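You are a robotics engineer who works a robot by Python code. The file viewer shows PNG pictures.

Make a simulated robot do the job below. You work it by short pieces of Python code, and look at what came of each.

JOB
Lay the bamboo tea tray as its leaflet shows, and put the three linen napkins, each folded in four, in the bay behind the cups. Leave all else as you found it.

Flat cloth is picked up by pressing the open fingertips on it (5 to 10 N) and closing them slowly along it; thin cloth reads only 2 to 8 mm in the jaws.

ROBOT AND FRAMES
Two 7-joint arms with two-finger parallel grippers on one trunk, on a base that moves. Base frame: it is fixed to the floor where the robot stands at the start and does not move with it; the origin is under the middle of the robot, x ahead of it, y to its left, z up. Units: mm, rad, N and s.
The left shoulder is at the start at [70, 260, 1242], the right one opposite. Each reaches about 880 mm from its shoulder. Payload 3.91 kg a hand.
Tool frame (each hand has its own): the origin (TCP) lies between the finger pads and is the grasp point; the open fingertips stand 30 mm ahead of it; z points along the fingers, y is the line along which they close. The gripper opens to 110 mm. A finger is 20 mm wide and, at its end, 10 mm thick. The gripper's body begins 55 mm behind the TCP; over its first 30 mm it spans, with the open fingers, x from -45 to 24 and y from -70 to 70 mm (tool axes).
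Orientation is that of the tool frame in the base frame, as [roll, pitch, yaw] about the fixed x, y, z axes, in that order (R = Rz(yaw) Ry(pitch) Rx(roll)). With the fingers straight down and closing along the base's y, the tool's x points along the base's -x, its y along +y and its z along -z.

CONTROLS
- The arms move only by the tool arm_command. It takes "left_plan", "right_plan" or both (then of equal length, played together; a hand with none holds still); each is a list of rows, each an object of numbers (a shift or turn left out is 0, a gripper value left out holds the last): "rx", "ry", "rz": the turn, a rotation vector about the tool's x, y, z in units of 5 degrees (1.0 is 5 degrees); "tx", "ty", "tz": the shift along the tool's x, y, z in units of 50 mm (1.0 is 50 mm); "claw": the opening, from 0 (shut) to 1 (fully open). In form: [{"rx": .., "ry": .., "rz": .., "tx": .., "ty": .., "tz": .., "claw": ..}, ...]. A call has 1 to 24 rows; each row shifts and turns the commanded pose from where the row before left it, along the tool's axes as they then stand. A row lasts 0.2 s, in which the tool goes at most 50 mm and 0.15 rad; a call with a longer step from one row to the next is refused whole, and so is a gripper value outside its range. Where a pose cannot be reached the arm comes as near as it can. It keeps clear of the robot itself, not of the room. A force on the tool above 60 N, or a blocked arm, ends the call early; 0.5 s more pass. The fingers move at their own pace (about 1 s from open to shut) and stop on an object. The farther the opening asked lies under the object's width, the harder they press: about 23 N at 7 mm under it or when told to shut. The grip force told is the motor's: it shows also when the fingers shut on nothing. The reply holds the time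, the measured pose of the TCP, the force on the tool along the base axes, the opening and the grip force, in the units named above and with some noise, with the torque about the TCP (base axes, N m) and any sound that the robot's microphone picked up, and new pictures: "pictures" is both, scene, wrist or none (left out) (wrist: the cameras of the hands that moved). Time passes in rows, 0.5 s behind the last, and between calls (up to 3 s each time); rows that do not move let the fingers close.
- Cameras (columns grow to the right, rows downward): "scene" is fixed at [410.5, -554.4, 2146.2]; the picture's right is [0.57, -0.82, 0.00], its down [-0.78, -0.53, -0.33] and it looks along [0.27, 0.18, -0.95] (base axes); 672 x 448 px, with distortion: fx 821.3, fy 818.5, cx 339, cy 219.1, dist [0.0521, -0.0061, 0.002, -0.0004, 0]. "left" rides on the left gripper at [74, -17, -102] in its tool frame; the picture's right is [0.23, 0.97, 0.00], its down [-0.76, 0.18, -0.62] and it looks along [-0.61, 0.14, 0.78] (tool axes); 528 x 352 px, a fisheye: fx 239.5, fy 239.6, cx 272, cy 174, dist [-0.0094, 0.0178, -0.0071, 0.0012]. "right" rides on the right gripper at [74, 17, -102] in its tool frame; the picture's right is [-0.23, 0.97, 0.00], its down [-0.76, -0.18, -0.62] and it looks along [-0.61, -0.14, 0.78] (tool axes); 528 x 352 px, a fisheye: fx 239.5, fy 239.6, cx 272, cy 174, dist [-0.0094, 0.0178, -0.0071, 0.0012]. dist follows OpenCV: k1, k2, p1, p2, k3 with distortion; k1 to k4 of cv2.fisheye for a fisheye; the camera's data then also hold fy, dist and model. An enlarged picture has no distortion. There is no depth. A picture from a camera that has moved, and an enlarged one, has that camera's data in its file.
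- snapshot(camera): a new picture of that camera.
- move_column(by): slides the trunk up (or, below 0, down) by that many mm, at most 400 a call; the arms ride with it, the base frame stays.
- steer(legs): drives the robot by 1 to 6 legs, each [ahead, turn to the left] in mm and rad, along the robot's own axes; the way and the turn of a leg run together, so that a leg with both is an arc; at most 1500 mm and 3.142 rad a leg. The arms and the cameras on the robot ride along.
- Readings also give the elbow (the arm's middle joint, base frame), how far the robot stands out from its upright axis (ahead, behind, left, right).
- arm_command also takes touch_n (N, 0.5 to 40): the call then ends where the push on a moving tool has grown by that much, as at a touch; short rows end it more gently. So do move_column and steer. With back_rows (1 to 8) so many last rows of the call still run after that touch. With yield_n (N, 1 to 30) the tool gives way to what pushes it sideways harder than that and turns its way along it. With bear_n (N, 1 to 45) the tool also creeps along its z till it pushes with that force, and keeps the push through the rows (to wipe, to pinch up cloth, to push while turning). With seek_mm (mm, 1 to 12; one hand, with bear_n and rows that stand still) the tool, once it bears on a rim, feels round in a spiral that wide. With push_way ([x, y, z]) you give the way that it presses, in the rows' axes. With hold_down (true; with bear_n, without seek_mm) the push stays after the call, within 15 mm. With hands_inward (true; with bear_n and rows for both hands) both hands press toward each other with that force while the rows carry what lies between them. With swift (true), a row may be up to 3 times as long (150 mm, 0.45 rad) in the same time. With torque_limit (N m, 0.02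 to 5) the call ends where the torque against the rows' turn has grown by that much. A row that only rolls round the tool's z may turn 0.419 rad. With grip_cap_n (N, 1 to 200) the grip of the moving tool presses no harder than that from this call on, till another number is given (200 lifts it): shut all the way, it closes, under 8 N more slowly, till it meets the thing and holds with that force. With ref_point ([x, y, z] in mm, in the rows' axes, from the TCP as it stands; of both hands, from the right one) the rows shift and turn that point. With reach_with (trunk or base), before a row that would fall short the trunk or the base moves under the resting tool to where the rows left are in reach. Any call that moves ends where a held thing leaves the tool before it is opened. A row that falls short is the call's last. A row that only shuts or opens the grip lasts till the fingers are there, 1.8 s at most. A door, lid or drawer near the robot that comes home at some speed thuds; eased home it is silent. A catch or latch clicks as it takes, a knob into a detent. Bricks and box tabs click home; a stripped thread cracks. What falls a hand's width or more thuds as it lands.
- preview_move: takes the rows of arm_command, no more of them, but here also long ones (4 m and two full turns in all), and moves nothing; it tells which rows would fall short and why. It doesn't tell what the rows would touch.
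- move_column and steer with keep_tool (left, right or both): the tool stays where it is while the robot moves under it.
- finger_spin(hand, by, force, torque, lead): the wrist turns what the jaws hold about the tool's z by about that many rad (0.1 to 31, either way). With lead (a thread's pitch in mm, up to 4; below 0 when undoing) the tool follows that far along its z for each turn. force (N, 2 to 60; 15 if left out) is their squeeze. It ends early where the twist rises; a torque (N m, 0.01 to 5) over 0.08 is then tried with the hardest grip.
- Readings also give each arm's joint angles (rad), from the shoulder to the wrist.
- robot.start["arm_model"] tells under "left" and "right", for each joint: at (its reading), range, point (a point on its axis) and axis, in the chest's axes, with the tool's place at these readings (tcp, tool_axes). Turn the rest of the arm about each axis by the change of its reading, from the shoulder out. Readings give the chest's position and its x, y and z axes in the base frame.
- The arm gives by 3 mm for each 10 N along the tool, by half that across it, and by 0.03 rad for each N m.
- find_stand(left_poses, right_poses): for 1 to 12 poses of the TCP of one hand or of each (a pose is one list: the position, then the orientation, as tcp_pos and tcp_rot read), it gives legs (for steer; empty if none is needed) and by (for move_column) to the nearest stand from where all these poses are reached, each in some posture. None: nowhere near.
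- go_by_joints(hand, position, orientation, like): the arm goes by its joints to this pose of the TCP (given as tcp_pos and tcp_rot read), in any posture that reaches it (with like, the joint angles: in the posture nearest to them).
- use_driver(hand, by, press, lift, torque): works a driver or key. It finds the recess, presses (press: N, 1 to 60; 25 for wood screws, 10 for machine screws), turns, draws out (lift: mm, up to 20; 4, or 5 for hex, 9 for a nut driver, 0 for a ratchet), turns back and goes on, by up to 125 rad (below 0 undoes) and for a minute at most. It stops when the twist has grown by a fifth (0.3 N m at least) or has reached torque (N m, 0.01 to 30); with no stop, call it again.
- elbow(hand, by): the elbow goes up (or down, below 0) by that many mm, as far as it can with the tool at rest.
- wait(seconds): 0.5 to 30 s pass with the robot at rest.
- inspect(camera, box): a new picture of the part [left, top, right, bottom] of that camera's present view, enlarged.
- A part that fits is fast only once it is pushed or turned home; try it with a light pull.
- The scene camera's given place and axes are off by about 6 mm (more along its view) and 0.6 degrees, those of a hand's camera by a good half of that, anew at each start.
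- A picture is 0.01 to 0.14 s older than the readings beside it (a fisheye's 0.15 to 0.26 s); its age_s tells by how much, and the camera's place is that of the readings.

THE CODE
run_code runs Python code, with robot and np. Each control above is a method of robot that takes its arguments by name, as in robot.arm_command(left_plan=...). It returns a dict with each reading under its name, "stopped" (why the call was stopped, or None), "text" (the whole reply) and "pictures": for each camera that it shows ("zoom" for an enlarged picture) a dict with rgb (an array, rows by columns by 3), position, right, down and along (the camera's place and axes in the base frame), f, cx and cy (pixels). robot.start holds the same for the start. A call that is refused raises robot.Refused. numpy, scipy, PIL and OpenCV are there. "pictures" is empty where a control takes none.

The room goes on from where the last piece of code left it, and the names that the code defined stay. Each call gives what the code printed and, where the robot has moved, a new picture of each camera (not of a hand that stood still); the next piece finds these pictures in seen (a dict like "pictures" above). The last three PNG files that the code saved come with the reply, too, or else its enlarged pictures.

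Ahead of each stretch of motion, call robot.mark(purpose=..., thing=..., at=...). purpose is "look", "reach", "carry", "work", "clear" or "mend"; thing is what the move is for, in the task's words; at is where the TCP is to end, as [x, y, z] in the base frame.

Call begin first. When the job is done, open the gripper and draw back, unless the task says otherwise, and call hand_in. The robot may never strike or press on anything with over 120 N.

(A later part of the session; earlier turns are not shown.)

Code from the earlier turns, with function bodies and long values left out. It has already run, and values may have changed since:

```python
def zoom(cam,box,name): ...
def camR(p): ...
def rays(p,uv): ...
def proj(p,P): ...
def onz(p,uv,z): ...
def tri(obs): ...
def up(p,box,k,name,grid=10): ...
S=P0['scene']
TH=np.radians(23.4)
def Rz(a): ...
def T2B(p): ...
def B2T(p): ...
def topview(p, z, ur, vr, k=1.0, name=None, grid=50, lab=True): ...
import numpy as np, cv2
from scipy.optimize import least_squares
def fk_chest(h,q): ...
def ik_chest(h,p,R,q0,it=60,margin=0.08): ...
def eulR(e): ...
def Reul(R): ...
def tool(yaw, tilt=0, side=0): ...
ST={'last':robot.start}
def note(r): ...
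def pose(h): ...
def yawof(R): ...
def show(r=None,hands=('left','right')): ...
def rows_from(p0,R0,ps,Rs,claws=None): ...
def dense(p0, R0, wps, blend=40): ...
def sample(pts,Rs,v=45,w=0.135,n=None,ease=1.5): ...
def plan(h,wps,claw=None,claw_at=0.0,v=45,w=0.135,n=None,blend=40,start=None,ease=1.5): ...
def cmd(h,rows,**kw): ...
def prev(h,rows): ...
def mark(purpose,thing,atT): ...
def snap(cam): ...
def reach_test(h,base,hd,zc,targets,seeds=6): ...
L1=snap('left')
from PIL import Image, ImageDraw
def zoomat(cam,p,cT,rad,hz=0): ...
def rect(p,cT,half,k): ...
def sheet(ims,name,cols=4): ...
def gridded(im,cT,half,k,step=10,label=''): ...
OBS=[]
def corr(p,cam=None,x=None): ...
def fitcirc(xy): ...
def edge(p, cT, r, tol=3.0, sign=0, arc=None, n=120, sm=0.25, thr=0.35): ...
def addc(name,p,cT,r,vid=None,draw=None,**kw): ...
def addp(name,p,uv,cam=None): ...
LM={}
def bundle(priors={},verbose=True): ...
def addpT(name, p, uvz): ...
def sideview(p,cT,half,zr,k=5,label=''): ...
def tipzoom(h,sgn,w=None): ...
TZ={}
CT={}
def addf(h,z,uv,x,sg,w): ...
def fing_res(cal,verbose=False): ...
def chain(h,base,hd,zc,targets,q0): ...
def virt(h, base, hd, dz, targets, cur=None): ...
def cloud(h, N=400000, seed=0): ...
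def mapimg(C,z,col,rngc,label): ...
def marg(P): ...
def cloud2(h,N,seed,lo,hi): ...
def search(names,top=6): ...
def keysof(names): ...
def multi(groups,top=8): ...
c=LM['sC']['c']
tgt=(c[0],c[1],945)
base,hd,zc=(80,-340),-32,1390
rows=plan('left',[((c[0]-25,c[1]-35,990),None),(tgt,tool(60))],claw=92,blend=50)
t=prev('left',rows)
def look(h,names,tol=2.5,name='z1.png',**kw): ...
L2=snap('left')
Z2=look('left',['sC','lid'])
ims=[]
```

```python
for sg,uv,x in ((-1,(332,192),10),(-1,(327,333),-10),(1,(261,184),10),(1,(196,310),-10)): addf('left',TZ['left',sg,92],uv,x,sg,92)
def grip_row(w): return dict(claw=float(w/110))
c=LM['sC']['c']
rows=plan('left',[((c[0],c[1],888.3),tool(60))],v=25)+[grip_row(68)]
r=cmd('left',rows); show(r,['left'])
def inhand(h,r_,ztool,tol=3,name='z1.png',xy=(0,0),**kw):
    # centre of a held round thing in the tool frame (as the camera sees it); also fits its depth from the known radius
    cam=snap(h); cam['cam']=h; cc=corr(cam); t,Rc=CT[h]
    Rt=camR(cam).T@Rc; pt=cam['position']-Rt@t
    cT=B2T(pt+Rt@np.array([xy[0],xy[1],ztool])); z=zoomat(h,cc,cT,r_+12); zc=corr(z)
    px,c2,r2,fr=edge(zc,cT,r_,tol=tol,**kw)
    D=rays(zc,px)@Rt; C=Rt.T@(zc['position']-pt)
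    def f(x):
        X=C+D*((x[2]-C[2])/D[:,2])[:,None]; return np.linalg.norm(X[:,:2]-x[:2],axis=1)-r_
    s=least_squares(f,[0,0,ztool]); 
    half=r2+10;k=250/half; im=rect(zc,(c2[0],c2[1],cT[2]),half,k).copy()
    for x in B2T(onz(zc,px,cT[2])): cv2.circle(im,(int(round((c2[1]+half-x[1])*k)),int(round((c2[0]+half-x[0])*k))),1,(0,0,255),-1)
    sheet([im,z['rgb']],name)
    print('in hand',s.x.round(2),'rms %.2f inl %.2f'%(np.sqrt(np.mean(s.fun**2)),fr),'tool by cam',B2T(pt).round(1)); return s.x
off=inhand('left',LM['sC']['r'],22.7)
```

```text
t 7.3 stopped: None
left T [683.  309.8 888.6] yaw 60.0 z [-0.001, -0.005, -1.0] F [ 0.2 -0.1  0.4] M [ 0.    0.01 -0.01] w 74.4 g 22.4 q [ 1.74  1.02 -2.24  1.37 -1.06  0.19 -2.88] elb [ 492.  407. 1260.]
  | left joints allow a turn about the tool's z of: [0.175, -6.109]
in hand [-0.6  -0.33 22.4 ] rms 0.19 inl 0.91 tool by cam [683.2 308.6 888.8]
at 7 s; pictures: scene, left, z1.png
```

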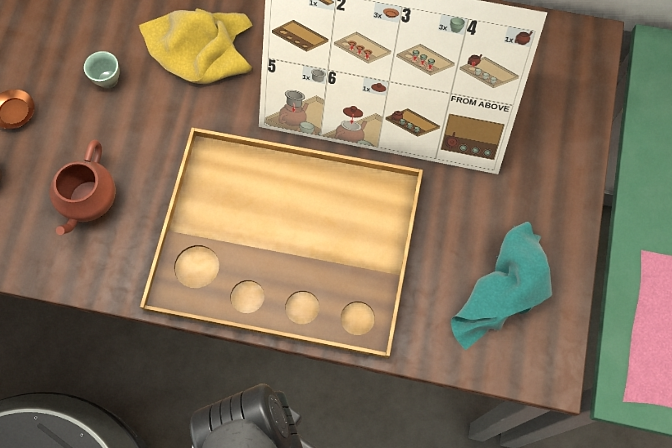

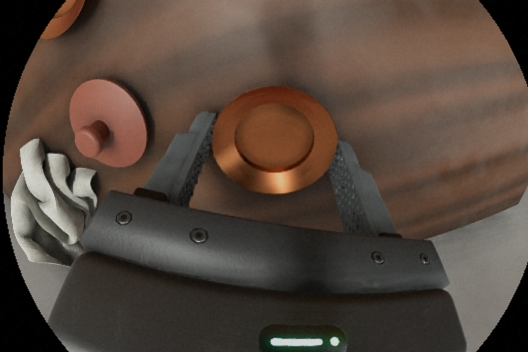

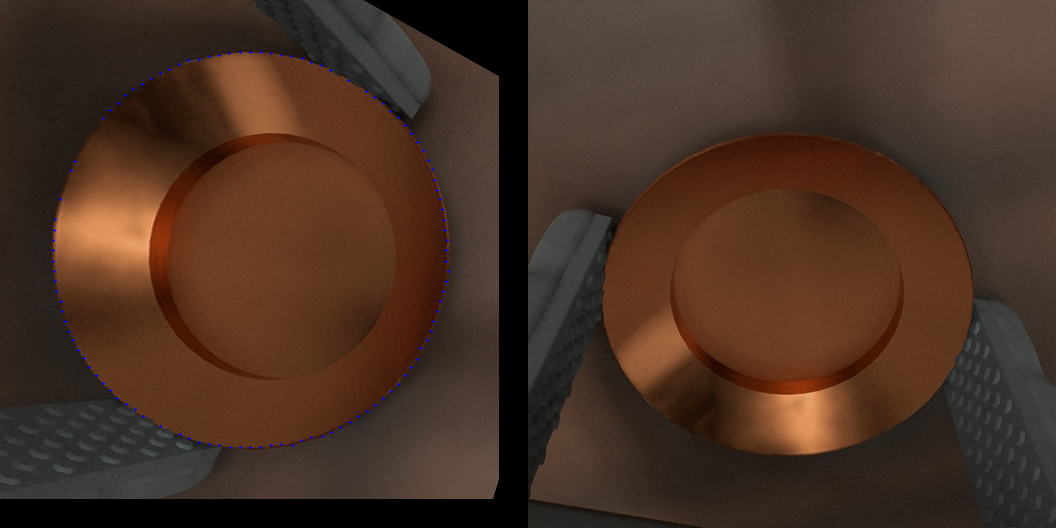

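```python
mark('carry','saucer (first)',(440,-649,894))
r=note(robot.move_column(by=148)); show(r,['left']); print(r['chest position'])
rel=Rz(np.radians(32))@np.array([440-80,-649+340,0]); pT=Rz(np.radians(-23.4))@rel
rows=plan('left',[((620,20,1020),tool(25)),((pT[0],pT[1],1000),tool(-21.4))],blend=200)
t=prev('left',rows); print(len(rows),t,pT)
if 'every row' in t and r['left_grip_width']>70:
    r=cmd('left',rows); show(r)
```

```text
t 9.7 stopped: None
left T [ 683.8  309.8 1035.7] yaw 60.0 z [-0.001, -0.005, -1.0] F [-0.  -0.1 -0.8] M [ 0.02  0.   -0.01] w 74.4 g 22.2 q [ 1.75  1.01 -2.26  1.37 -1.05  0.2  -2.88] elb [ 493.  406. 1409.]
[0.9, 0.1, 1389.4]
16 every row is in reach [ 402.16 -251.69    0.  ]
t 13.4 stopped: None
left T [ 402.3 -252.1  999.1] yaw -21.4 z [0.003, -0.003, -1.0] F [-0.1  0.1 -0.7] M [-0.03 -0.02  0.  ] w 74.4 g 22.7 q [ 1.6  -0.28 -2.13  1.35 -1.02  0.14 -3.02] elb [ 444.  -49. 1382.]
right T [ 219.4 -575.5 1160.6] yaw -23.6 z [-0.003, -0.002, -1.0] F [0.2 0.  0.3] M [0.01 0.02 0.  ] w 110.0 g 0.0 q [-0.71  2.29  0.32  2.07 -0.87  0.23  2.53] elb [  26. -596. 1565.]
  | left joints allow a turn about the tool's z of: [0.175, -6.283]
at 13 s; pictures: scene, right, left
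```

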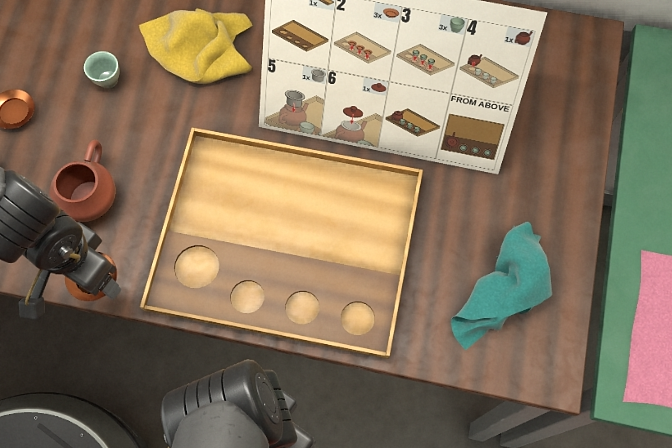

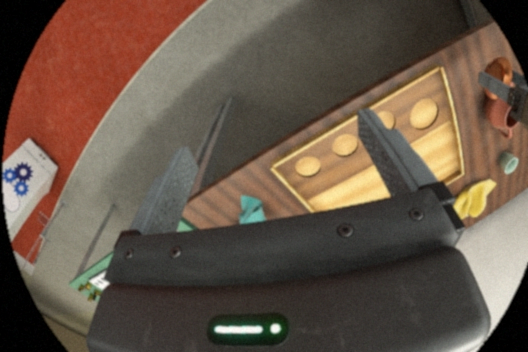

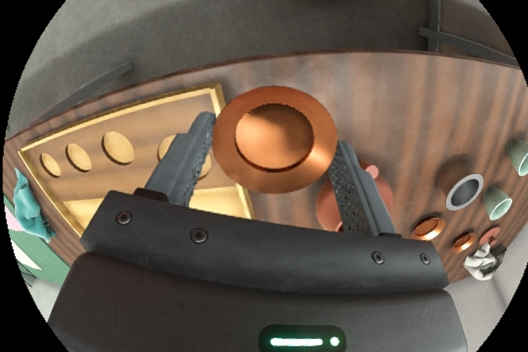

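```python
Z3=look('left',['h1','h2','str','cC','sA'],tol=3.0,thr=0.5)
Z3r=look('right',['hP','h3'],tol=3.0,name='z2.png',thr=0.5)
```

```text
h1     left  c=[ 442.11 -472.64] r=27.80 z=862.6 inl=0.96
h2     left  c=[ 439.66 -557.29] r=25.14 z=862.6 inl=0.67
str    left  c=[563.28  18.92] r=37.33 z=894.0 inl=1.00
cC     left  c=[628.22 153.21] r=29.24 z=897.5 inl=0.97
sA     left  c=[686.67   5.37] r=38.01 z=865.6 inl=0.83
hP     right c=[ 475.17 -374.57] r=36.40 z=862.6 inl=0.99
h3     right c=[ 442.94 -648.88] r=27.48 z=862.6 inl=0.97
at 13 s; pictures: z1.png, z2.png
```

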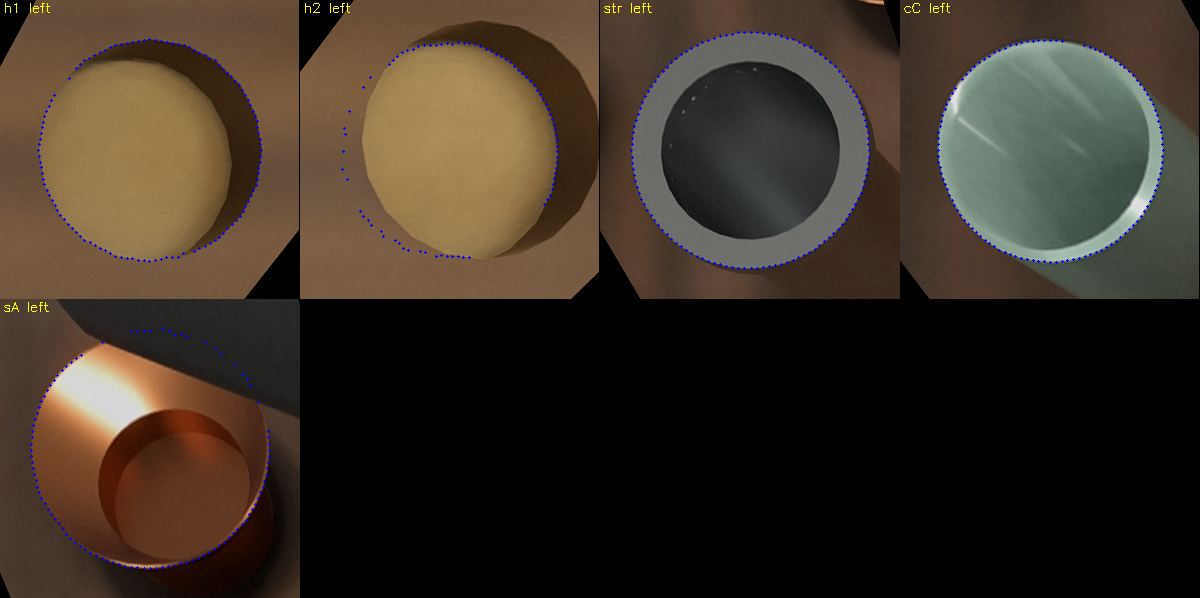

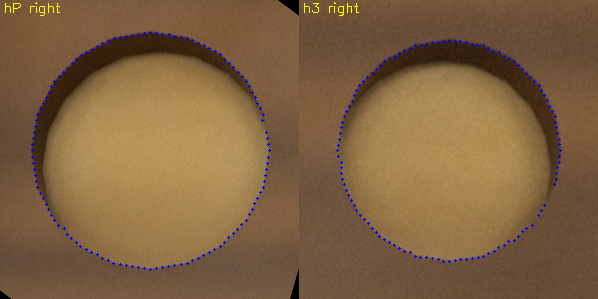

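```python
def dropobs(name,n=1):
    for i in range(len(OBS)-1,-1,-1):
        if OBS[i]['name']==name:
            OBS.pop(i); n-=1
            if n==0: break
dropobs('h2'); bundle()
def basepose():
    r=ST['last']; p=B2T(r['chest position']); ax=r['chest axes'][0]; return p,np.degrees(np.arctan2(ax[1],ax[0])-TH)
def legs_to(u,v,hd,back=False):
    p,h0=basepose(); d=np.array([u,v])-p[:2]; a=np.degrees(np.arctan2(d[1],d[0])); L=np.linalg.norm(d)
    if back: a+=180; L=-L
    w=lambda x:float(np.radians((x+180)%360-180))
    return [[0.,w(a-h0)],[float(L),0.],[0.,w(hd-a)]]
legs=legs_to(80,-340,-32); print(legs)
r=note(robot.steer(legs=legs)); show(r); print(basepose())
```

```text
scene [-6.02 -0.41  6.54  0.65  1.17 -4.13] sd [1.77 1.96 1.3  2.85 2.54 1.99]
left [-2.98  1.11  8.06 -1.1  -2.04  2.11] sd [1.23 1.03 1.06 0.21 0.3  0.92]
right [ 1.52  2.18 -6.7  -0.44 -0.33 -2.15] sd [2.28 2.21 1.36 0.44 0.48 1.01]
hP     [ 473.3 -376.9  866.1] r 36.12 sd [0.8 0.6 1.2] rms [0.3, 1.1, 0.5]
h1     [ 440.4 -469.   866.1] r 27.27 sd [0.9 0.7 1.2] rms [0.3, 0.5]
h2     [ 440.5 -558.8  866.1] r 27.27 sd [1.  0.8 1.2] rms [0.3]
h3     [ 440.6 -648.7  866.1] r 27.27 sd [1.1 1.  1.2] rms [0.4, 0.5, 0.4]
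sA     [686.1   5.5 865.4] r 37.95 sd [0.7 0.5 1. ] rms [0.4, 0.5, 0.6]
sB     [777.7 150.5 865.4] r 37.95 sd [0.8 0.6 1. ] rms [0.4]
sC     [682.8 310.7 865.4] r 37.95 sd [0.6 0.7 1. ] rms [0.3, 0.4]
cA     [ 781.4 -132.8  897.7] r 29.09 sd [0.9 0.5 1. ] rms [0.3, 0.2]
cB     [515.4 161.4 897.7] r 29.09 sd [0.5 0.4 1. ] rms [0.1, 0.9]
cC     [626.6 152.1 897.7] r 29.09 sd [0.6 0.5 1. ] rms [0.2, 0.7]
str    [559.8  15.6 896.2] r 36.9 sd [0.6 0.4 1. ] rms [0.2, 0.3]
lid    [791.8 260.  860.3] r 35.08 sd [0.9 0.7 1.2] rms [0.2, 0.2]
pot    [ 556.  -167.9  929.8] r 34.98 sd [0.7 0.5 0.9] rms [0.2, 0.2]
FL     [ 388.2 -308.4  877.3] r 0 sd [1.2 1.2 1.4] rms [0.2, 0.4]
BL     [ 708.4 -308.   877.3] r 0 sd [1.3 1.  1.4] rms [0.2, 0.1, 0.3]
BR     [ 708.8 -708.7  877.3] r 0 sd [1.8 1.4 1.4] rms [0.0]
FR     [ 389.3 -709.   877.3] r 0 sd [1.4 1.5 1.4] rms [0.2, 0.4]
view offsets [[-0.1, 0.1, 0.2, -0.0, -0.3, -0.0], [-0.1, -0.2, -0.1, 0.0, -0.2, -0.0], [0.1, -0.2, -0.2, 0.2, 0.1, -0.1], [0.1, 0.4, -0.2, -0.2, 0.0, 0.1]]
[[0.0, -0.932047337804923], [348.9661251889748, 0.0], [0.0, 0.7819490221334108]]
t 20.4 stopped: None
left T [ 452.5 -643.8  999. ] yaw -28.8 z [0.004, -0.001, -1.0] F [ 0.1 -0.2 -0.8] M [0.02 0.02 0.  ] w 74.4 g 23.2 q [ 1.6  -0.28 -2.13  1.35 -1.02  0.14 -3.02] elb [ 520. -448. 1382.]
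right T [ 228.7 -940.9 1160. ] yaw -31.0 z [-0.003, -0.0, -1.0] F [ 0.8 -0.  -0.2] M [-0.   0.1  0. ] w 110.0 g 0.0 q [-0.71  2.29  0.32  2.07 -0.87  0.23  2.53] elb [  35. -937. 1565.]
(array([  85.52, -342.97, 1389.8 ]), np.float64(-30.77730945565555))
at 20 s; pictures: scene, right, left
```

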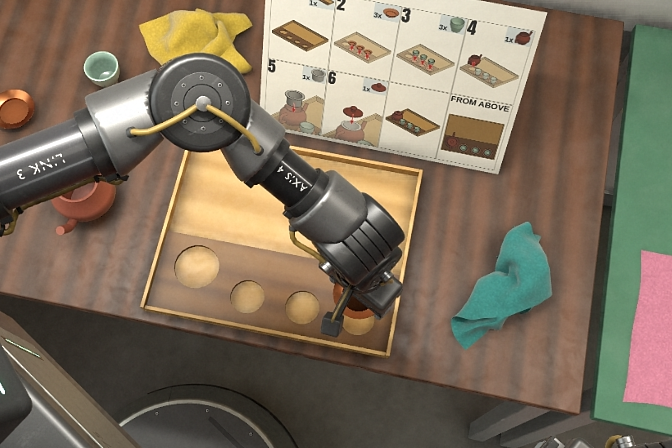

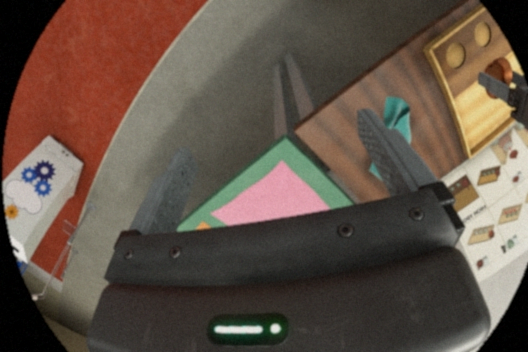

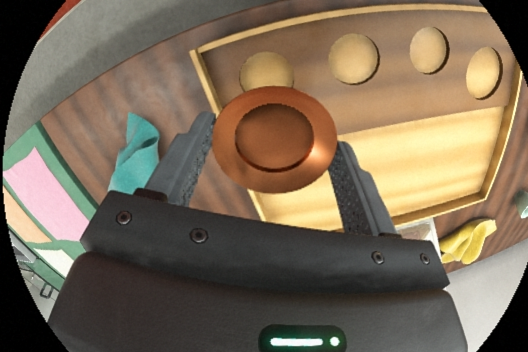

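```python
Z4=look('left',['h3','h2','h1','hP'],tol=2.5,thr=0.45)
off=inhand('left',LM['sC']['r'],22.5,name='z2.png')
```

```text
h3     left  c=[ 440.45 -648.05] r=27.24 z=866.1 inl=0.80
h2     left  c=[ 440.31 -558.2 ] r=27.18 z=866.1 inl=0.92
h1     left  c=[ 440.33 -468.24] r=27.23 z=866.1 inl=0.97
hP     left  c=[ 473.16 -376.41] r=36.14 z=866.1 inl=0.97
in hand [-0.51 -0.3  22.32] rms 0.15 inl 0.92 tool by cam [ 452.6 -643.4  999.2]
at 20 s; pictures: z1.png, z2.png
```

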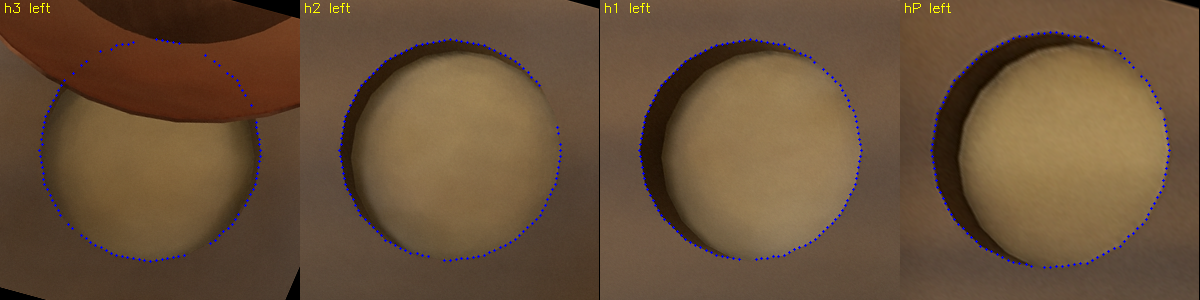

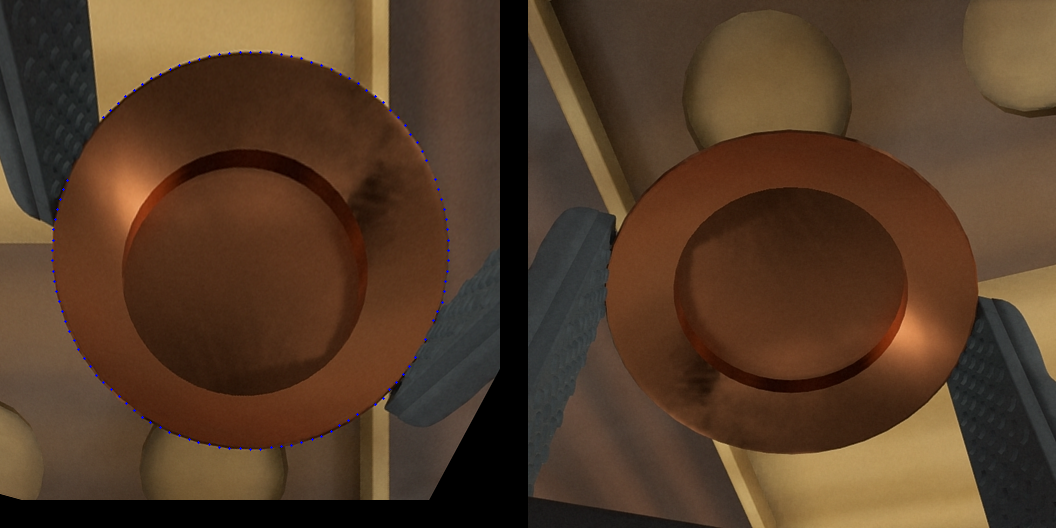

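```python
dropobs('h3'); bundle(verbose=False); print({k:LM[k]['c'].round(1) for k in ('h1','h2','h3','hP')})
def tcp_for(target,R,off):  # TCP (table frame) that puts the held centre over target
    o=B2T(R@np.array([off[0],off[1],0.])); return np.array(target[:2])-o[:2]
R=tool(-25); xy=tcp_for((440.4,-648.3),R,off)
rows=plan('left',[((xy[0],xy[1],940),R),((xy[0],xy[1],908),None)],v=28,blend=20)
t=prev('left',rows); print(t)
if 'every row' in t:
    r=cmd('left',rows); show(r,['left'])
    Z5=look('left',['h2'],tol=2.0,thr=0.45)
    off=inhand('left',LM['sC']['r'],22.5,name='z2.png')
```

```text
{'h1': array([ 440.3, -468.5,  866.4]), 'h2': array([ 440.3, -558.4,  866.4]), 'h3': array([ 440.4, -648.2,  866.4]), 'hP': array([ 473.1, -376.6,  866.4])}
every row is in reach
t 21.9 stopped: None
left T [ 439.7 -647.6  907.8] yaw -25.1 z [0.003, -0.003, -1.0] F [ 0.1  0.1 -0.6] M [-0.01  0.01 -0.01] w 74.4 g 22.7 q [ 1.41 -0.37 -2.3   1.13 -0.9   0.12 -3.01] elb [ 489. -462. 1314.]
  | left joints allow a turn about the tool's z of: [0.0, -6.283]
h2     left  c=[ 440.89 -557.21] r=27.10 z=866.4 inl=0.97
in hand [-0.41 -0.23 22.32] rms 0.15 inl 0.88 tool by cam [ 439.8 -647.3  908. ]
at 22 s; pictures: scene, left, z1.png, z2.png
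```

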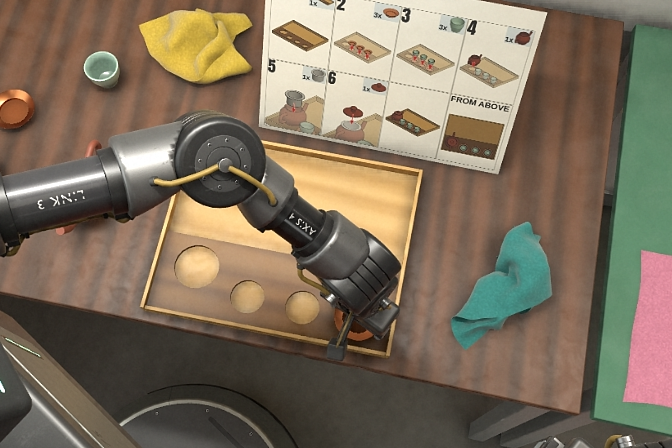

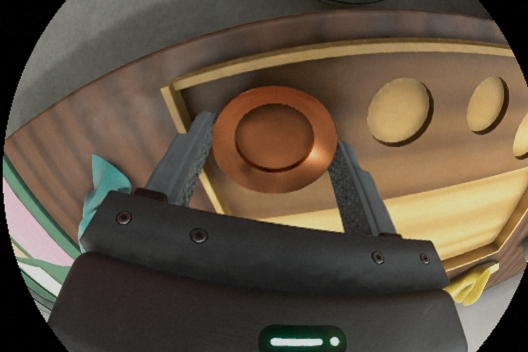

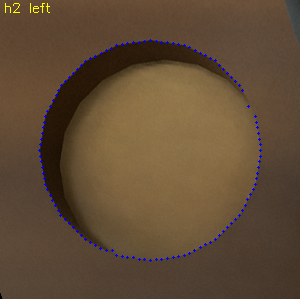

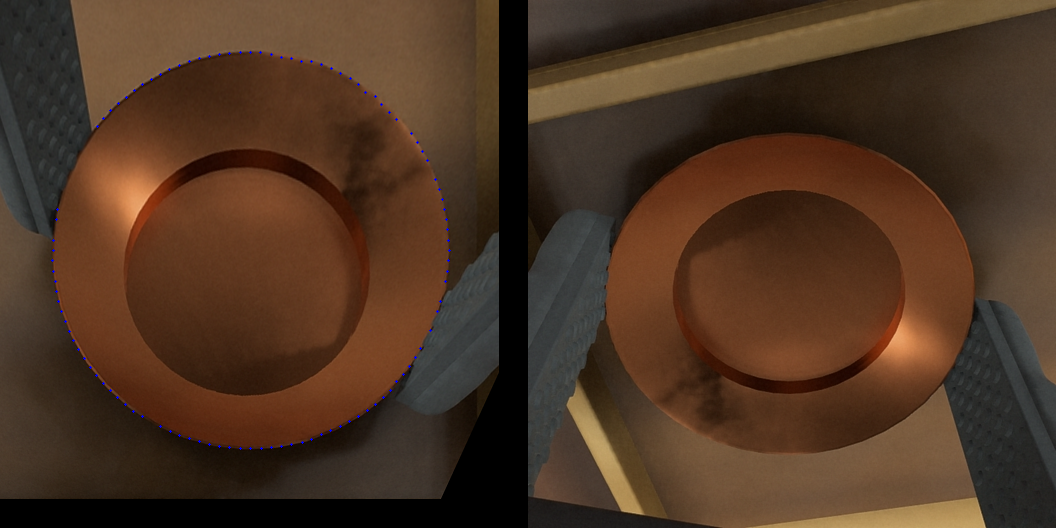

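```python
rows=plan('left',[((440.3,-647.2,904),tool(-25)),((440.3,-647.2,894),None)],v=3,blend=2,ease=0)
r=cmd('left',rows,touch_n=3); show(r,['left'])
```

```text
t 23.6 stopped: stopped in row 5 (left hand): the force on the tool changed by as much as was asked; the commanded pose now lies on the row's line, as far along as the tool got
left T [ 440.1 -647.2  896.6] yaw -25.1 z [-0.005, 0.002, -1.0] F [-0.2  0.4  0.8] M [-0.03  0.03 -0.01] w 74.4 g 21.9 q [ 1.39 -0.38 -2.32  1.09 -0.88  0.14 -3.03] elb [ 484. -463. 1305.]
  | left joints allow a turn about the tool's z of: [0.0, -6.283]
  | stopped in row 5 (left hand): the force on the tool changed by as much as was asked; the commanded pose now lies on the row's line, as far along as the tool got
at 24 s; pictures: scene, left
```

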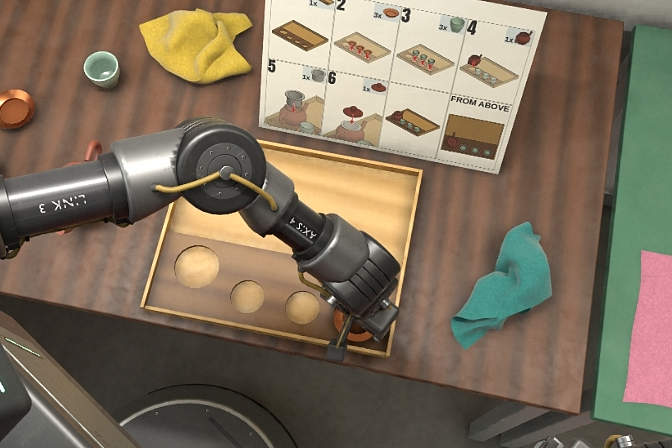

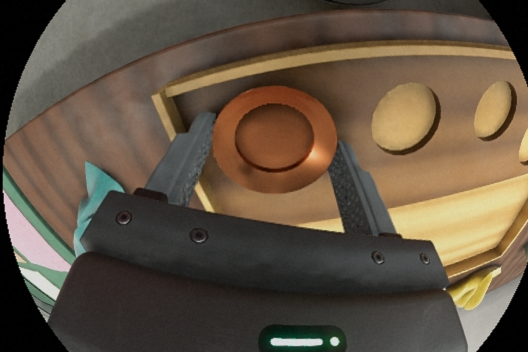

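```python
def release(h,w,dz,thing,v=25):
    p,R=pose(h); p=B2T(p); mark('clear',thing,p+[0,0,dz])
    rows=[grip_row(w)]+plan(h,[(p+[0,0,dz],None)],v=v,ease=0.8)
    return cmd(h,rows)
def go(h,wps,purpose,thing,at=None,**kw):
    ck={k:kw.pop(k) for k in list(kw) if k in ('touch_n','grip_cap_n','reach_with')}
    tail=kw.pop('tail',[])
    rows=plan(h,wps,**kw)+tail
    t=prev(h,rows) if len(rows)<=24 else prev(h,plan(h,wps,**{**kw,'n':24}))
    if 'every row' not in t: print('NOT MOVED',len(rows),t); raise RuntimeError('reach')
    if purpose: mark(purpose,thing,at if at is not None else wps[-1][0])
    r=cmd(h,rows,**ck); print('rows',len(rows)); show(r,[h]); return r
r=release('left',81,35,'saucer (first)')
c=LM['sB']['c']
r=go('left',[((470,-600,975),tool(-18),40),((640,-300,990),tool(12),150),((735,-20,985),tool(55),100),((c[0],c[1],965),tool(78),30),((c[0],c[1],935),None)],'reach','saucer (second)',at=(c[0],c[1],889),claw=90,claw_at=0.3,v=48,w=0.145)
Z6=look('left',['sB'])
z=zoomat('scene',corr(S),(440,-648,872),60); Image.fromarray(z['rgb']).save('z2.png')
dr=[]; LM['t3']=dict(c=np.array([440.4,-648.2,873.]),r=37.95); edge(corr(z),LM['t3']['c'],37.95,tol=2)[1:]
print(edge(corr(z),LM['t3']['c'],37.95,tol=2)[1:]); del LM['t3']
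```

```text
rows 21
t 29.8 stopped: None
left T [775.6 152.8 935.8] yaw 78.1 z [-0.003, 0.003, -1.0] F [-0.3  0.1  0.1] M [-0.02 -0.04  0.  ] w 90.4 g 0.0 q [ 1.3   1.23 -2.26  0.82 -0.72  0.51 -2.95] elb [ 577.   75. 1331.]
  | left joints allow a turn about the tool's z of: [0.175, -6.283]
sB     left  c=[778.56 150.32] r=38.01 z=865.5 inl=0.91
(array([ 439.99, -647.88]), np.float64(37.82476978794623), np.float64(1.0))
at 30 s; pictures: scene, left, z1.png, z2.png
```

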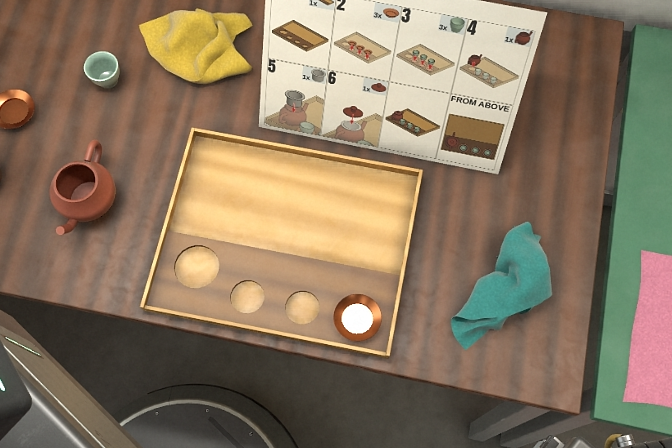

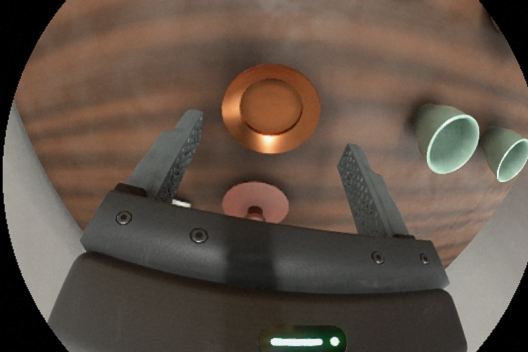

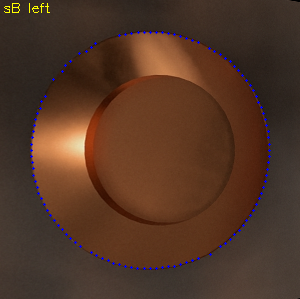

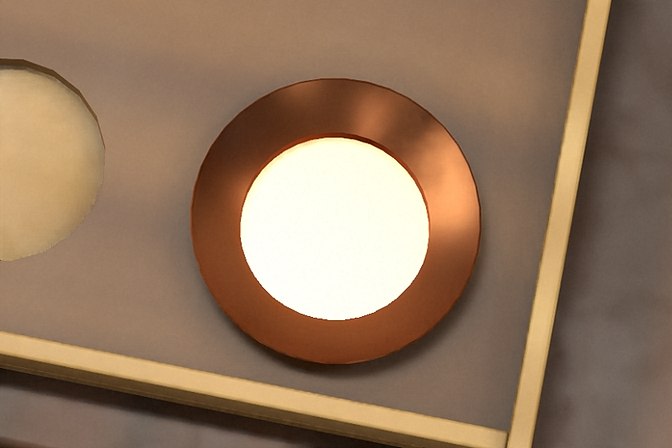

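```python
r=go('left',[((778.3,150.4,888.8),tool(78))],None,None,v=25,tail=[grip_row(68)])
assert 70<r['left_grip_width']<78
off=inhand('left',37.95,22.5,name='z2.png')
c=np.array([778.3,150.4]); R=tool(35); xy=tcp_for((440.4,-558.0),R,off)
r=go('left',[((c[0],c[1],965),None,45),((735,-30,990),tool(62),100),((610,-330,990),tool(40),150),((xy[0],xy[1],965),R,40),((xy[0],xy[1],909),None)],'carry','saucer (second)',at=(xy[0],xy[1],896),v=46,w=0.14)
Z7=look('left',['h1'],tol=2.0,thr=0.45)
off=inhand('left',37.95,22.5,name='z2.png')
```

```text
rows 5
t 32.1 stopped: None
left T [778.2 149.8 889.1] yaw 78.0 z [-0.004, 0.001, -1.0] F [0. 0. 0.] M [ 0.    0.   -0.01] w 73.7 g 18.2 q [ 1.09  1.12 -2.23  0.65 -0.57  0.61 -2.86] elb [ 583.   48. 1286.]
  | left joints allow a turn about the tool's z of: [0.349, -6.283]
in hand [-1.84 -0.31 22.54] rms 0.15 inl 0.93 tool by cam [778.8 148.2 889.2]
rows 22
t 37.0 stopped: None
left T [ 439.2 -558.8  908.1] yaw 35.2 z [0.006, -0.0, -1.0] F [-0.1 -0.2 -0.6] M [0.02 0.   0.  ] w 73.7 g 17.6 q [ 1.31 -0.08 -2.03  1.5  -1.13 -0.24 -1.97] elb [ 558. -387. 1279.]
  | left joints allow a turn about the tool's z of: [1.222, -5.061]
h1     left  c=[ 439.54 -470.34] r=27.50 z=866.4 inl=0.68
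in hand [-1.96 -0.36 22.69] rms 0.14 inl 0.93 tool by cam [ 439.  -559.6  908.3]
at 37 s; pictures: scene, left, z1.png, z2.png
```

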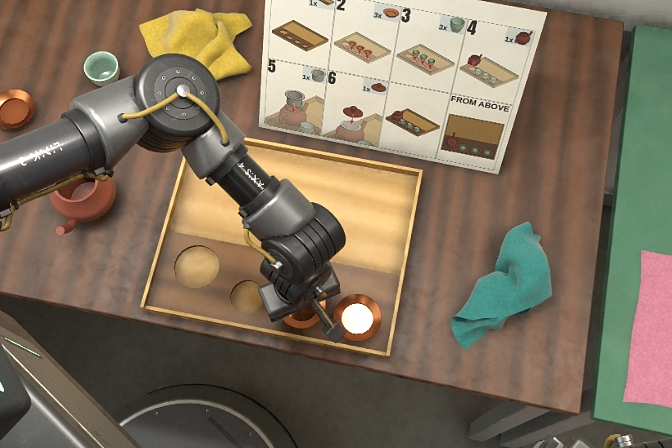

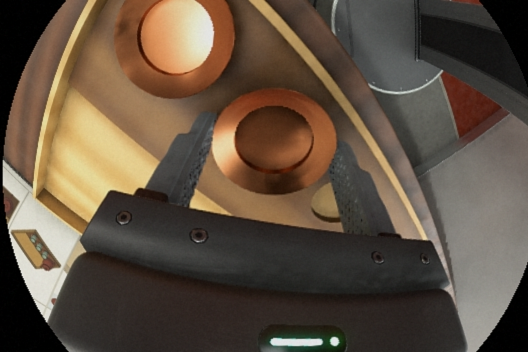

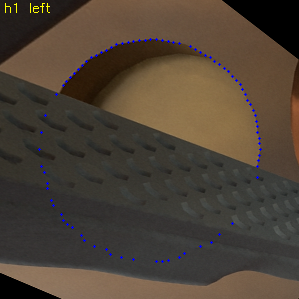

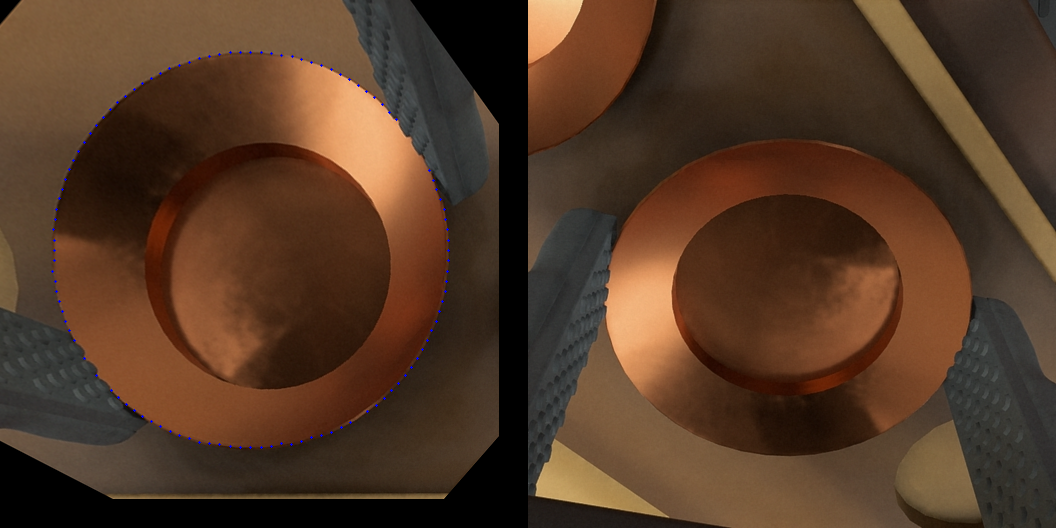

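```python
dropobs('h1')
LM['t3']=dict(c=np.array([440.0,-647.9,873.]),r=37.95,rg='sau',zg='seated')
addc('t3',z,LM['t3']['c'],37.95,tol=1.5)
Z7=look('left',['t3'],tol=2.0,thr=0.4)
bundle()
```

```text
t3     scene c=[ 439.99 -647.88] r=37.83 z=873.0 inl=1.00
t3     left  c=[ 440.89 -649.36] r=38.38 z=873.0 inl=0.94
scene [-5.65 -1.3   6.7  -0.79  0.17 -3.74] sd [1.66 1.82 0.73 2.44 2.29 1.54]
left [-2.71  0.54  8.43 -1.19 -2.18  3.14] sd [1.14 0.85 0.76 0.19 0.27 0.66]
right [ 1.28  0.85 -6.69 -0.64 -0.41 -1.21] sd [1.89 1.85 1.25 0.4  0.43 0.83]
hP     [ 473.9 -376.5  865.5] r 36.15 sd [0.4 0.4 0.7] rms [0.3, 1.2, 0.5, 0.4]
h1     [ 441.1 -468.5  865.5] r 27.24 sd [0.4 0.3 0.7] rms [0.3, 0.5, 0.3]
h2     [ 441.1 -558.4  865.5] r 27.24 sd [0.4 0.3 0.7] rms [0.3, 0.3, 0.4]
h3     [ 441.3 -648.4  865.5] r 27.24 sd [0.5 0.4 0.7] rms [0.4, 0.5, 0.4]
sA     [686.7   5.8 864.6] r 37.95 sd [0.4 0.4 0.7] rms [0.4, 0.5, 0.6]
sB     [778.3 150.9 864.6] r 37.95 sd [0.4 0.4 0.7] rms [0.4, 0.3]
sC     [683.3 311.1 864.6] r 37.95 sd [0.4 0.5 0.7] rms [0.3, 0.4]
cA     [ 782.1 -132.4  896.9] r 29.09 sd [0.5 0.4 0.7] rms [0.3, 0.2]
cB     [515.9 161.6 896.9] r 29.09 sd [0.4 0.4 0.7] rms [0.1, 0.9]
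cC     [627.1 152.4 896.9] r 29.09 sd [0.4 0.4 0.7] rms [0.2, 0.7]
str    [560.4  15.9 895.3] r 36.91 sd [0.4 0.3 0.7] rms [0.2, 0.3]
lid    [792.3 260.5 859.5] r 35.08 sd [0.7 0.5 1. ] rms [0.2, 0.2]
pot    [ 556.6 -167.5  929.1] r 34.97 sd [0.4 0.4 0.7] rms [0.2, 0.2]
FL     [ 388.8 -308.   876.5] r 0 sd [1.1 1.1 1.2] rms [0.2, 0.4]
BL     [ 709.2 -307.6  876.5] r 0 sd [1.  0.9 1.2] rms [0.2, 0.1, 0.4]
BR     [ 709.6 -708.3  876.5] r 0 sd [1.3 1.1 1.2] rms [0.0]
FR     [ 390.  -708.6  876.5] r 0 sd [1.1 1.1 1.2] rms [0.2, 0.5]
t3     [ 440.7 -648.1  873.6] r 37.95 sd [0.5 0.4 0.9] rms [0.4, 0.4]
view offsets [[0.2, -0.2, -0.1, 0.3, 0.2, 0.2], [-0.0, -0.2, -0.0, 0.2, 0.0, 0.0], [0.1, -0.3, -0.2, 0.2, 0.1, -0.1], [0.1, 0.2, -0.2, -0.0, 0.1, 0.2]]
at 37 s; pictures: z1.png
```

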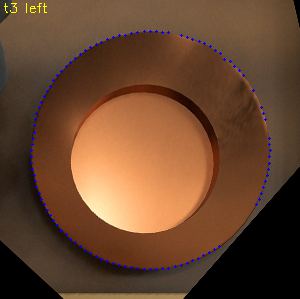

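```python
def camtool(h):
    cam=snap(h); t,Rc=CT[h]; Rt=camR(cam).T@Rc; return B2T(cam['position']-Rt@t),Rt
def seat(h,target,off,R,z0,z1,touch=3,v=3):
    pc,Rt=camtool(h); pm=B2T(pose(h)[0]); now=pc+B2T(Rt@np.array([off[0],off[1],off[2] if len(off)>2 else 0]))
    d=np.array(target[:2])-now[:2]; print('held centre',now.round(1),'shift',d.round(1))
    xy=pm[:2]+d
    rows=plan(h,[((xy[0],xy[1],z0),None),((xy[0],xy[1],z1),None)],v=v,blend=2,ease=0)
    r=cmd(h,rows,touch_n=touch); show(r,[h]); return r
off=inhand('left',37.95,22.5,name='z2.png')
r=seat('left',LM['h2']['c'],off,None,905,894)
```

```text
in hand [-2.54 -0.24 23.58] rms 0.14 inl 0.91 tool by cam [ 439.  -559.6  908.3]
held centre [ 441.4 -558.3  884.7] shift [-0.3 -0.1]
t 38.8 stopped: stopped in row 5 (left hand): the force on the tool changed by as much as was asked; the commanded pose now lies on the row's line, as far along as the tool got
left T [ 439.6 -559.7  896.6] yaw 35.2 z [0.008, 0.001, -1.0] F [-0.1  0.4  0.3] M [0.04 0.04 0.  ] w 73.7 g 18.5 q [ 1.29 -0.09 -2.04  1.47 -1.11 -0.24 -1.99] elb [ 554. -388. 1271.]
  | left joints allow a turn about the tool's z of: [1.222, -5.061]
  | stopped in row 5 (left hand): the force on the tool changed by as much as was asked; the commanded pose now lies on the row's line, as far along as the tool got
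at 39 s; pictures: scene, left, z2.png
```

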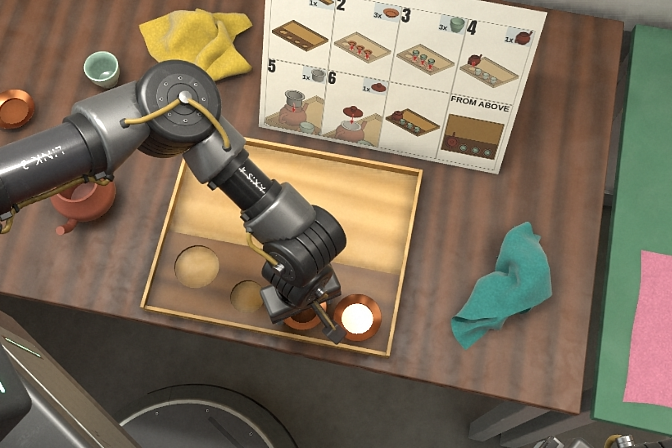

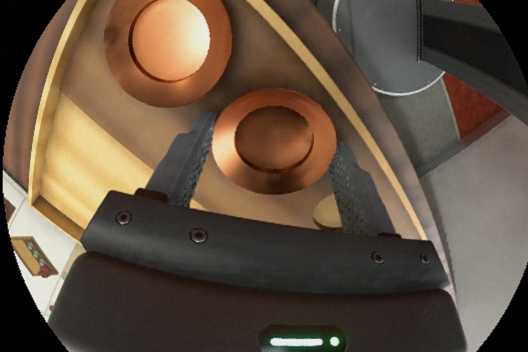

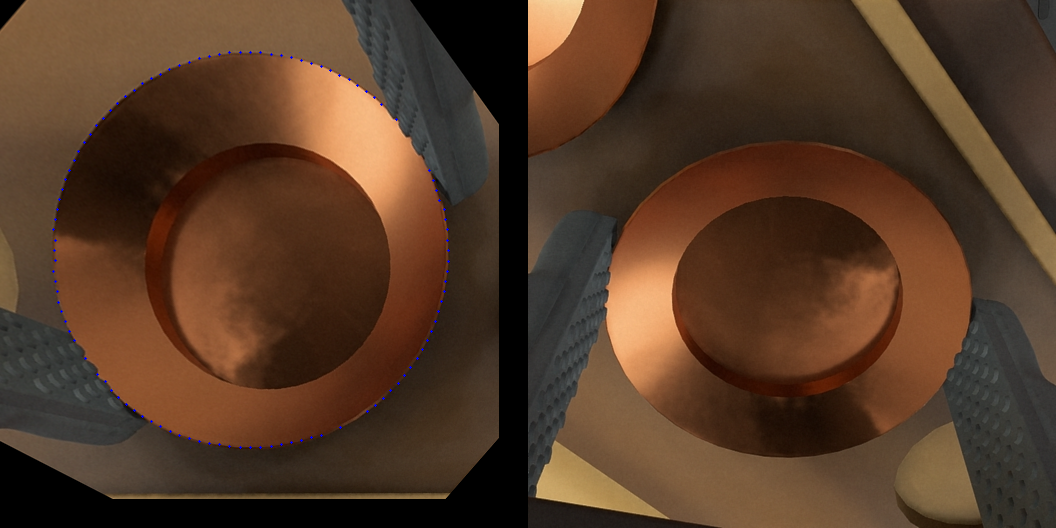

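```python
r=release('left',81,35,'saucer (second)')
c=LM['sA']['c']
r=go('left',[((460,-520,975),tool(36),40),((650,-260,990),tool(48),130),((c[0],c[1],975),tool(72),45),((c[0],c[1],925),None)],'reach','saucer (third)',at=(c[0],c[1],889),claw=90,claw_at=0.3,v=48,w=0.145)
Z8=look('left',['sA'])
z=zoomat('scene',corr(S),(440,-600,872),100); Image.fromarray(z['rgb']).save('z2.png')
print(edge(corr(z),(440.5,-558,873.6),37.95,tol=2)[1:],edge(corr(z),(440.5,-648,873.6),37.95,tol=2)[1:])
```

```text
rows 16
t 44.0 stopped: None
left T [686.9   5.6 923. ] yaw 72.0 z [-0.001, -0.003, -1.0] F [-0.3  0.3  0.3] M [-0.02 -0.01  0.  ] w 89.7 g 0.1 q [ 1.37  1.36 -2.14  1.58 -0.81 -0.05 -2.7 ] elb [ 552.  108. 1352.]
  | left joints allow a turn about the tool's z of: [0.349, -5.76]
sA     left  c=[685.94   5.62] r=37.98 z=864.6 inl=0.96
(array([ 440.86, -559.18]), np.float64(37.79001502952899), np.float64(0.925)) (array([ 440.57, -647.85]), np.float64(37.812510702528144), np.float64(0.9833333333333333))
at 44 s; pictures: scene, left, z1.png, z2.png
```

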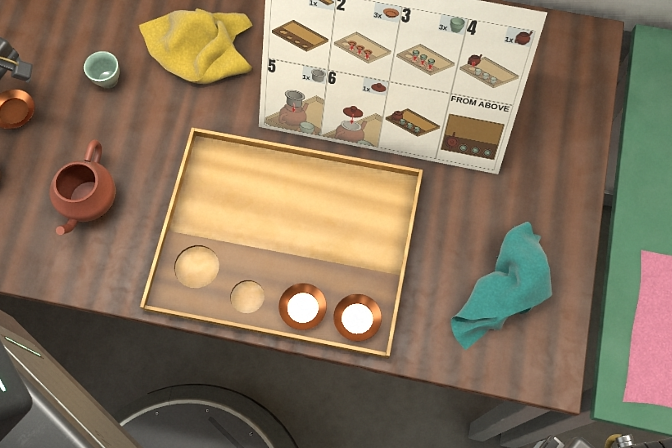

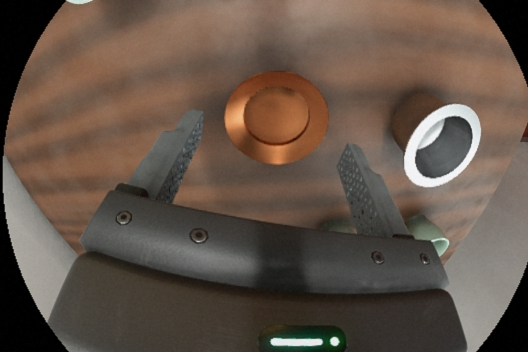

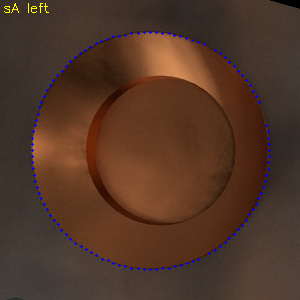

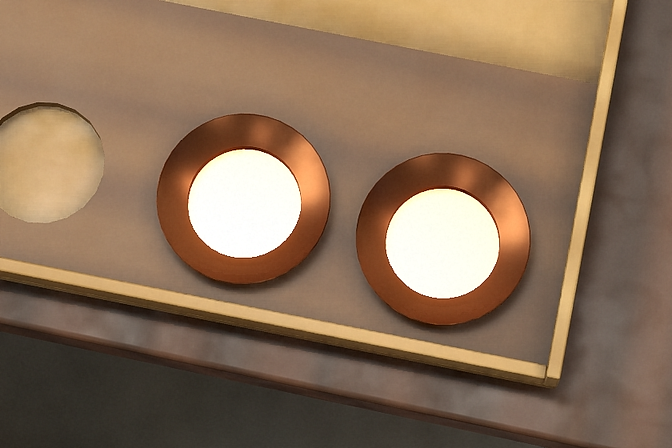

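```python
Zs=look('left',['str'],name='z3.png')
sheet([sideview(Zs['str'],LM['str']['c'],50,(810,940),5,'str'),Zs['str']['rgb']],'z3.png')
c=np.array([686.3,6.5])
r=go('left',[((c[0],c[1],888.8),tool(72))],None,None,v=25,tail=[grip_row(68)])
assert 70<r['left_grip_width']<78
off=inhand('left',37.95,23.5,name='z2.png')
R=tool(35); xy=tcp_for(LM['h1']['c'],R,off)
r=go('left',[((c[0],c[1],985),None,50),((660,-250,995),tool(50),120),((xy[0],xy[1],975),R,45),((xy[0],xy[1],909),None)],'carry','saucer (third)',at=(xy[0],xy[1],896),v=46,w=0.14)
LM['t2']=dict(c=np.array([440.86,-559.18,873.6]),r=37.95,rg='sau',zg='seated')
addc('t2',z,LM['t2']['c'],37.95,tol=1.5)
Z9=look('left',['t2'],tol=2.0,thr=0.4)
off=inhand('left',37.95,23.5,name='z2.png')
```

```text
str    left  c=[560.31  15.32] r=36.91 z=895.3 inl=1.00
rows 4
t 45.5 stopped: None
left T [686.8   6.5 888.5] yaw 72.0 z [-0.005, -0.004, -1.0] F [ 0.   0.  -0.1] M [0.01 0.02 0.  ] w 73.9 g 14.3 q [ 1.31  1.29 -2.21  1.51 -0.68 -0.02 -2.68] elb [ 565.   90. 1338.]
  | left joints allow a turn about the tool's z of: [0.349, -5.76]
in hand [-0.78  0.   23.26] rms 0.15 inl 0.99 tool by cam [687.1   5.  888.7]
rows 17
t 49.4 stopped: None
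left T [ 439.6 -469.   906.2] yaw 35.0 z [0.006, -0.0, -1.0] F [ 0.2  0.  -0.7] M [-0.    0.04  0.  ] w 73.3 g 16.6 q [ 1.28  0.12 -2.04  1.82 -1.15 -0.4  -1.88] elb [ 597. -324. 1268.]
  | left joints allow a turn about the tool's z of: [1.222, -4.887]
t2     scene c=[ 440.81 -559.17] r=37.80 z=873.6 inl=0.93
t2     left  c=[ 441.18 -559.57] r=37.85 z=873.6 inl=0.92
in hand [-1.15  0.09 28.56] rms 0.19 inl 0.59 tool by cam [ 439.5 -469.7  906.3]
at 49 s; pictures: scene, left, z3.png, z1.png, z2.png
```

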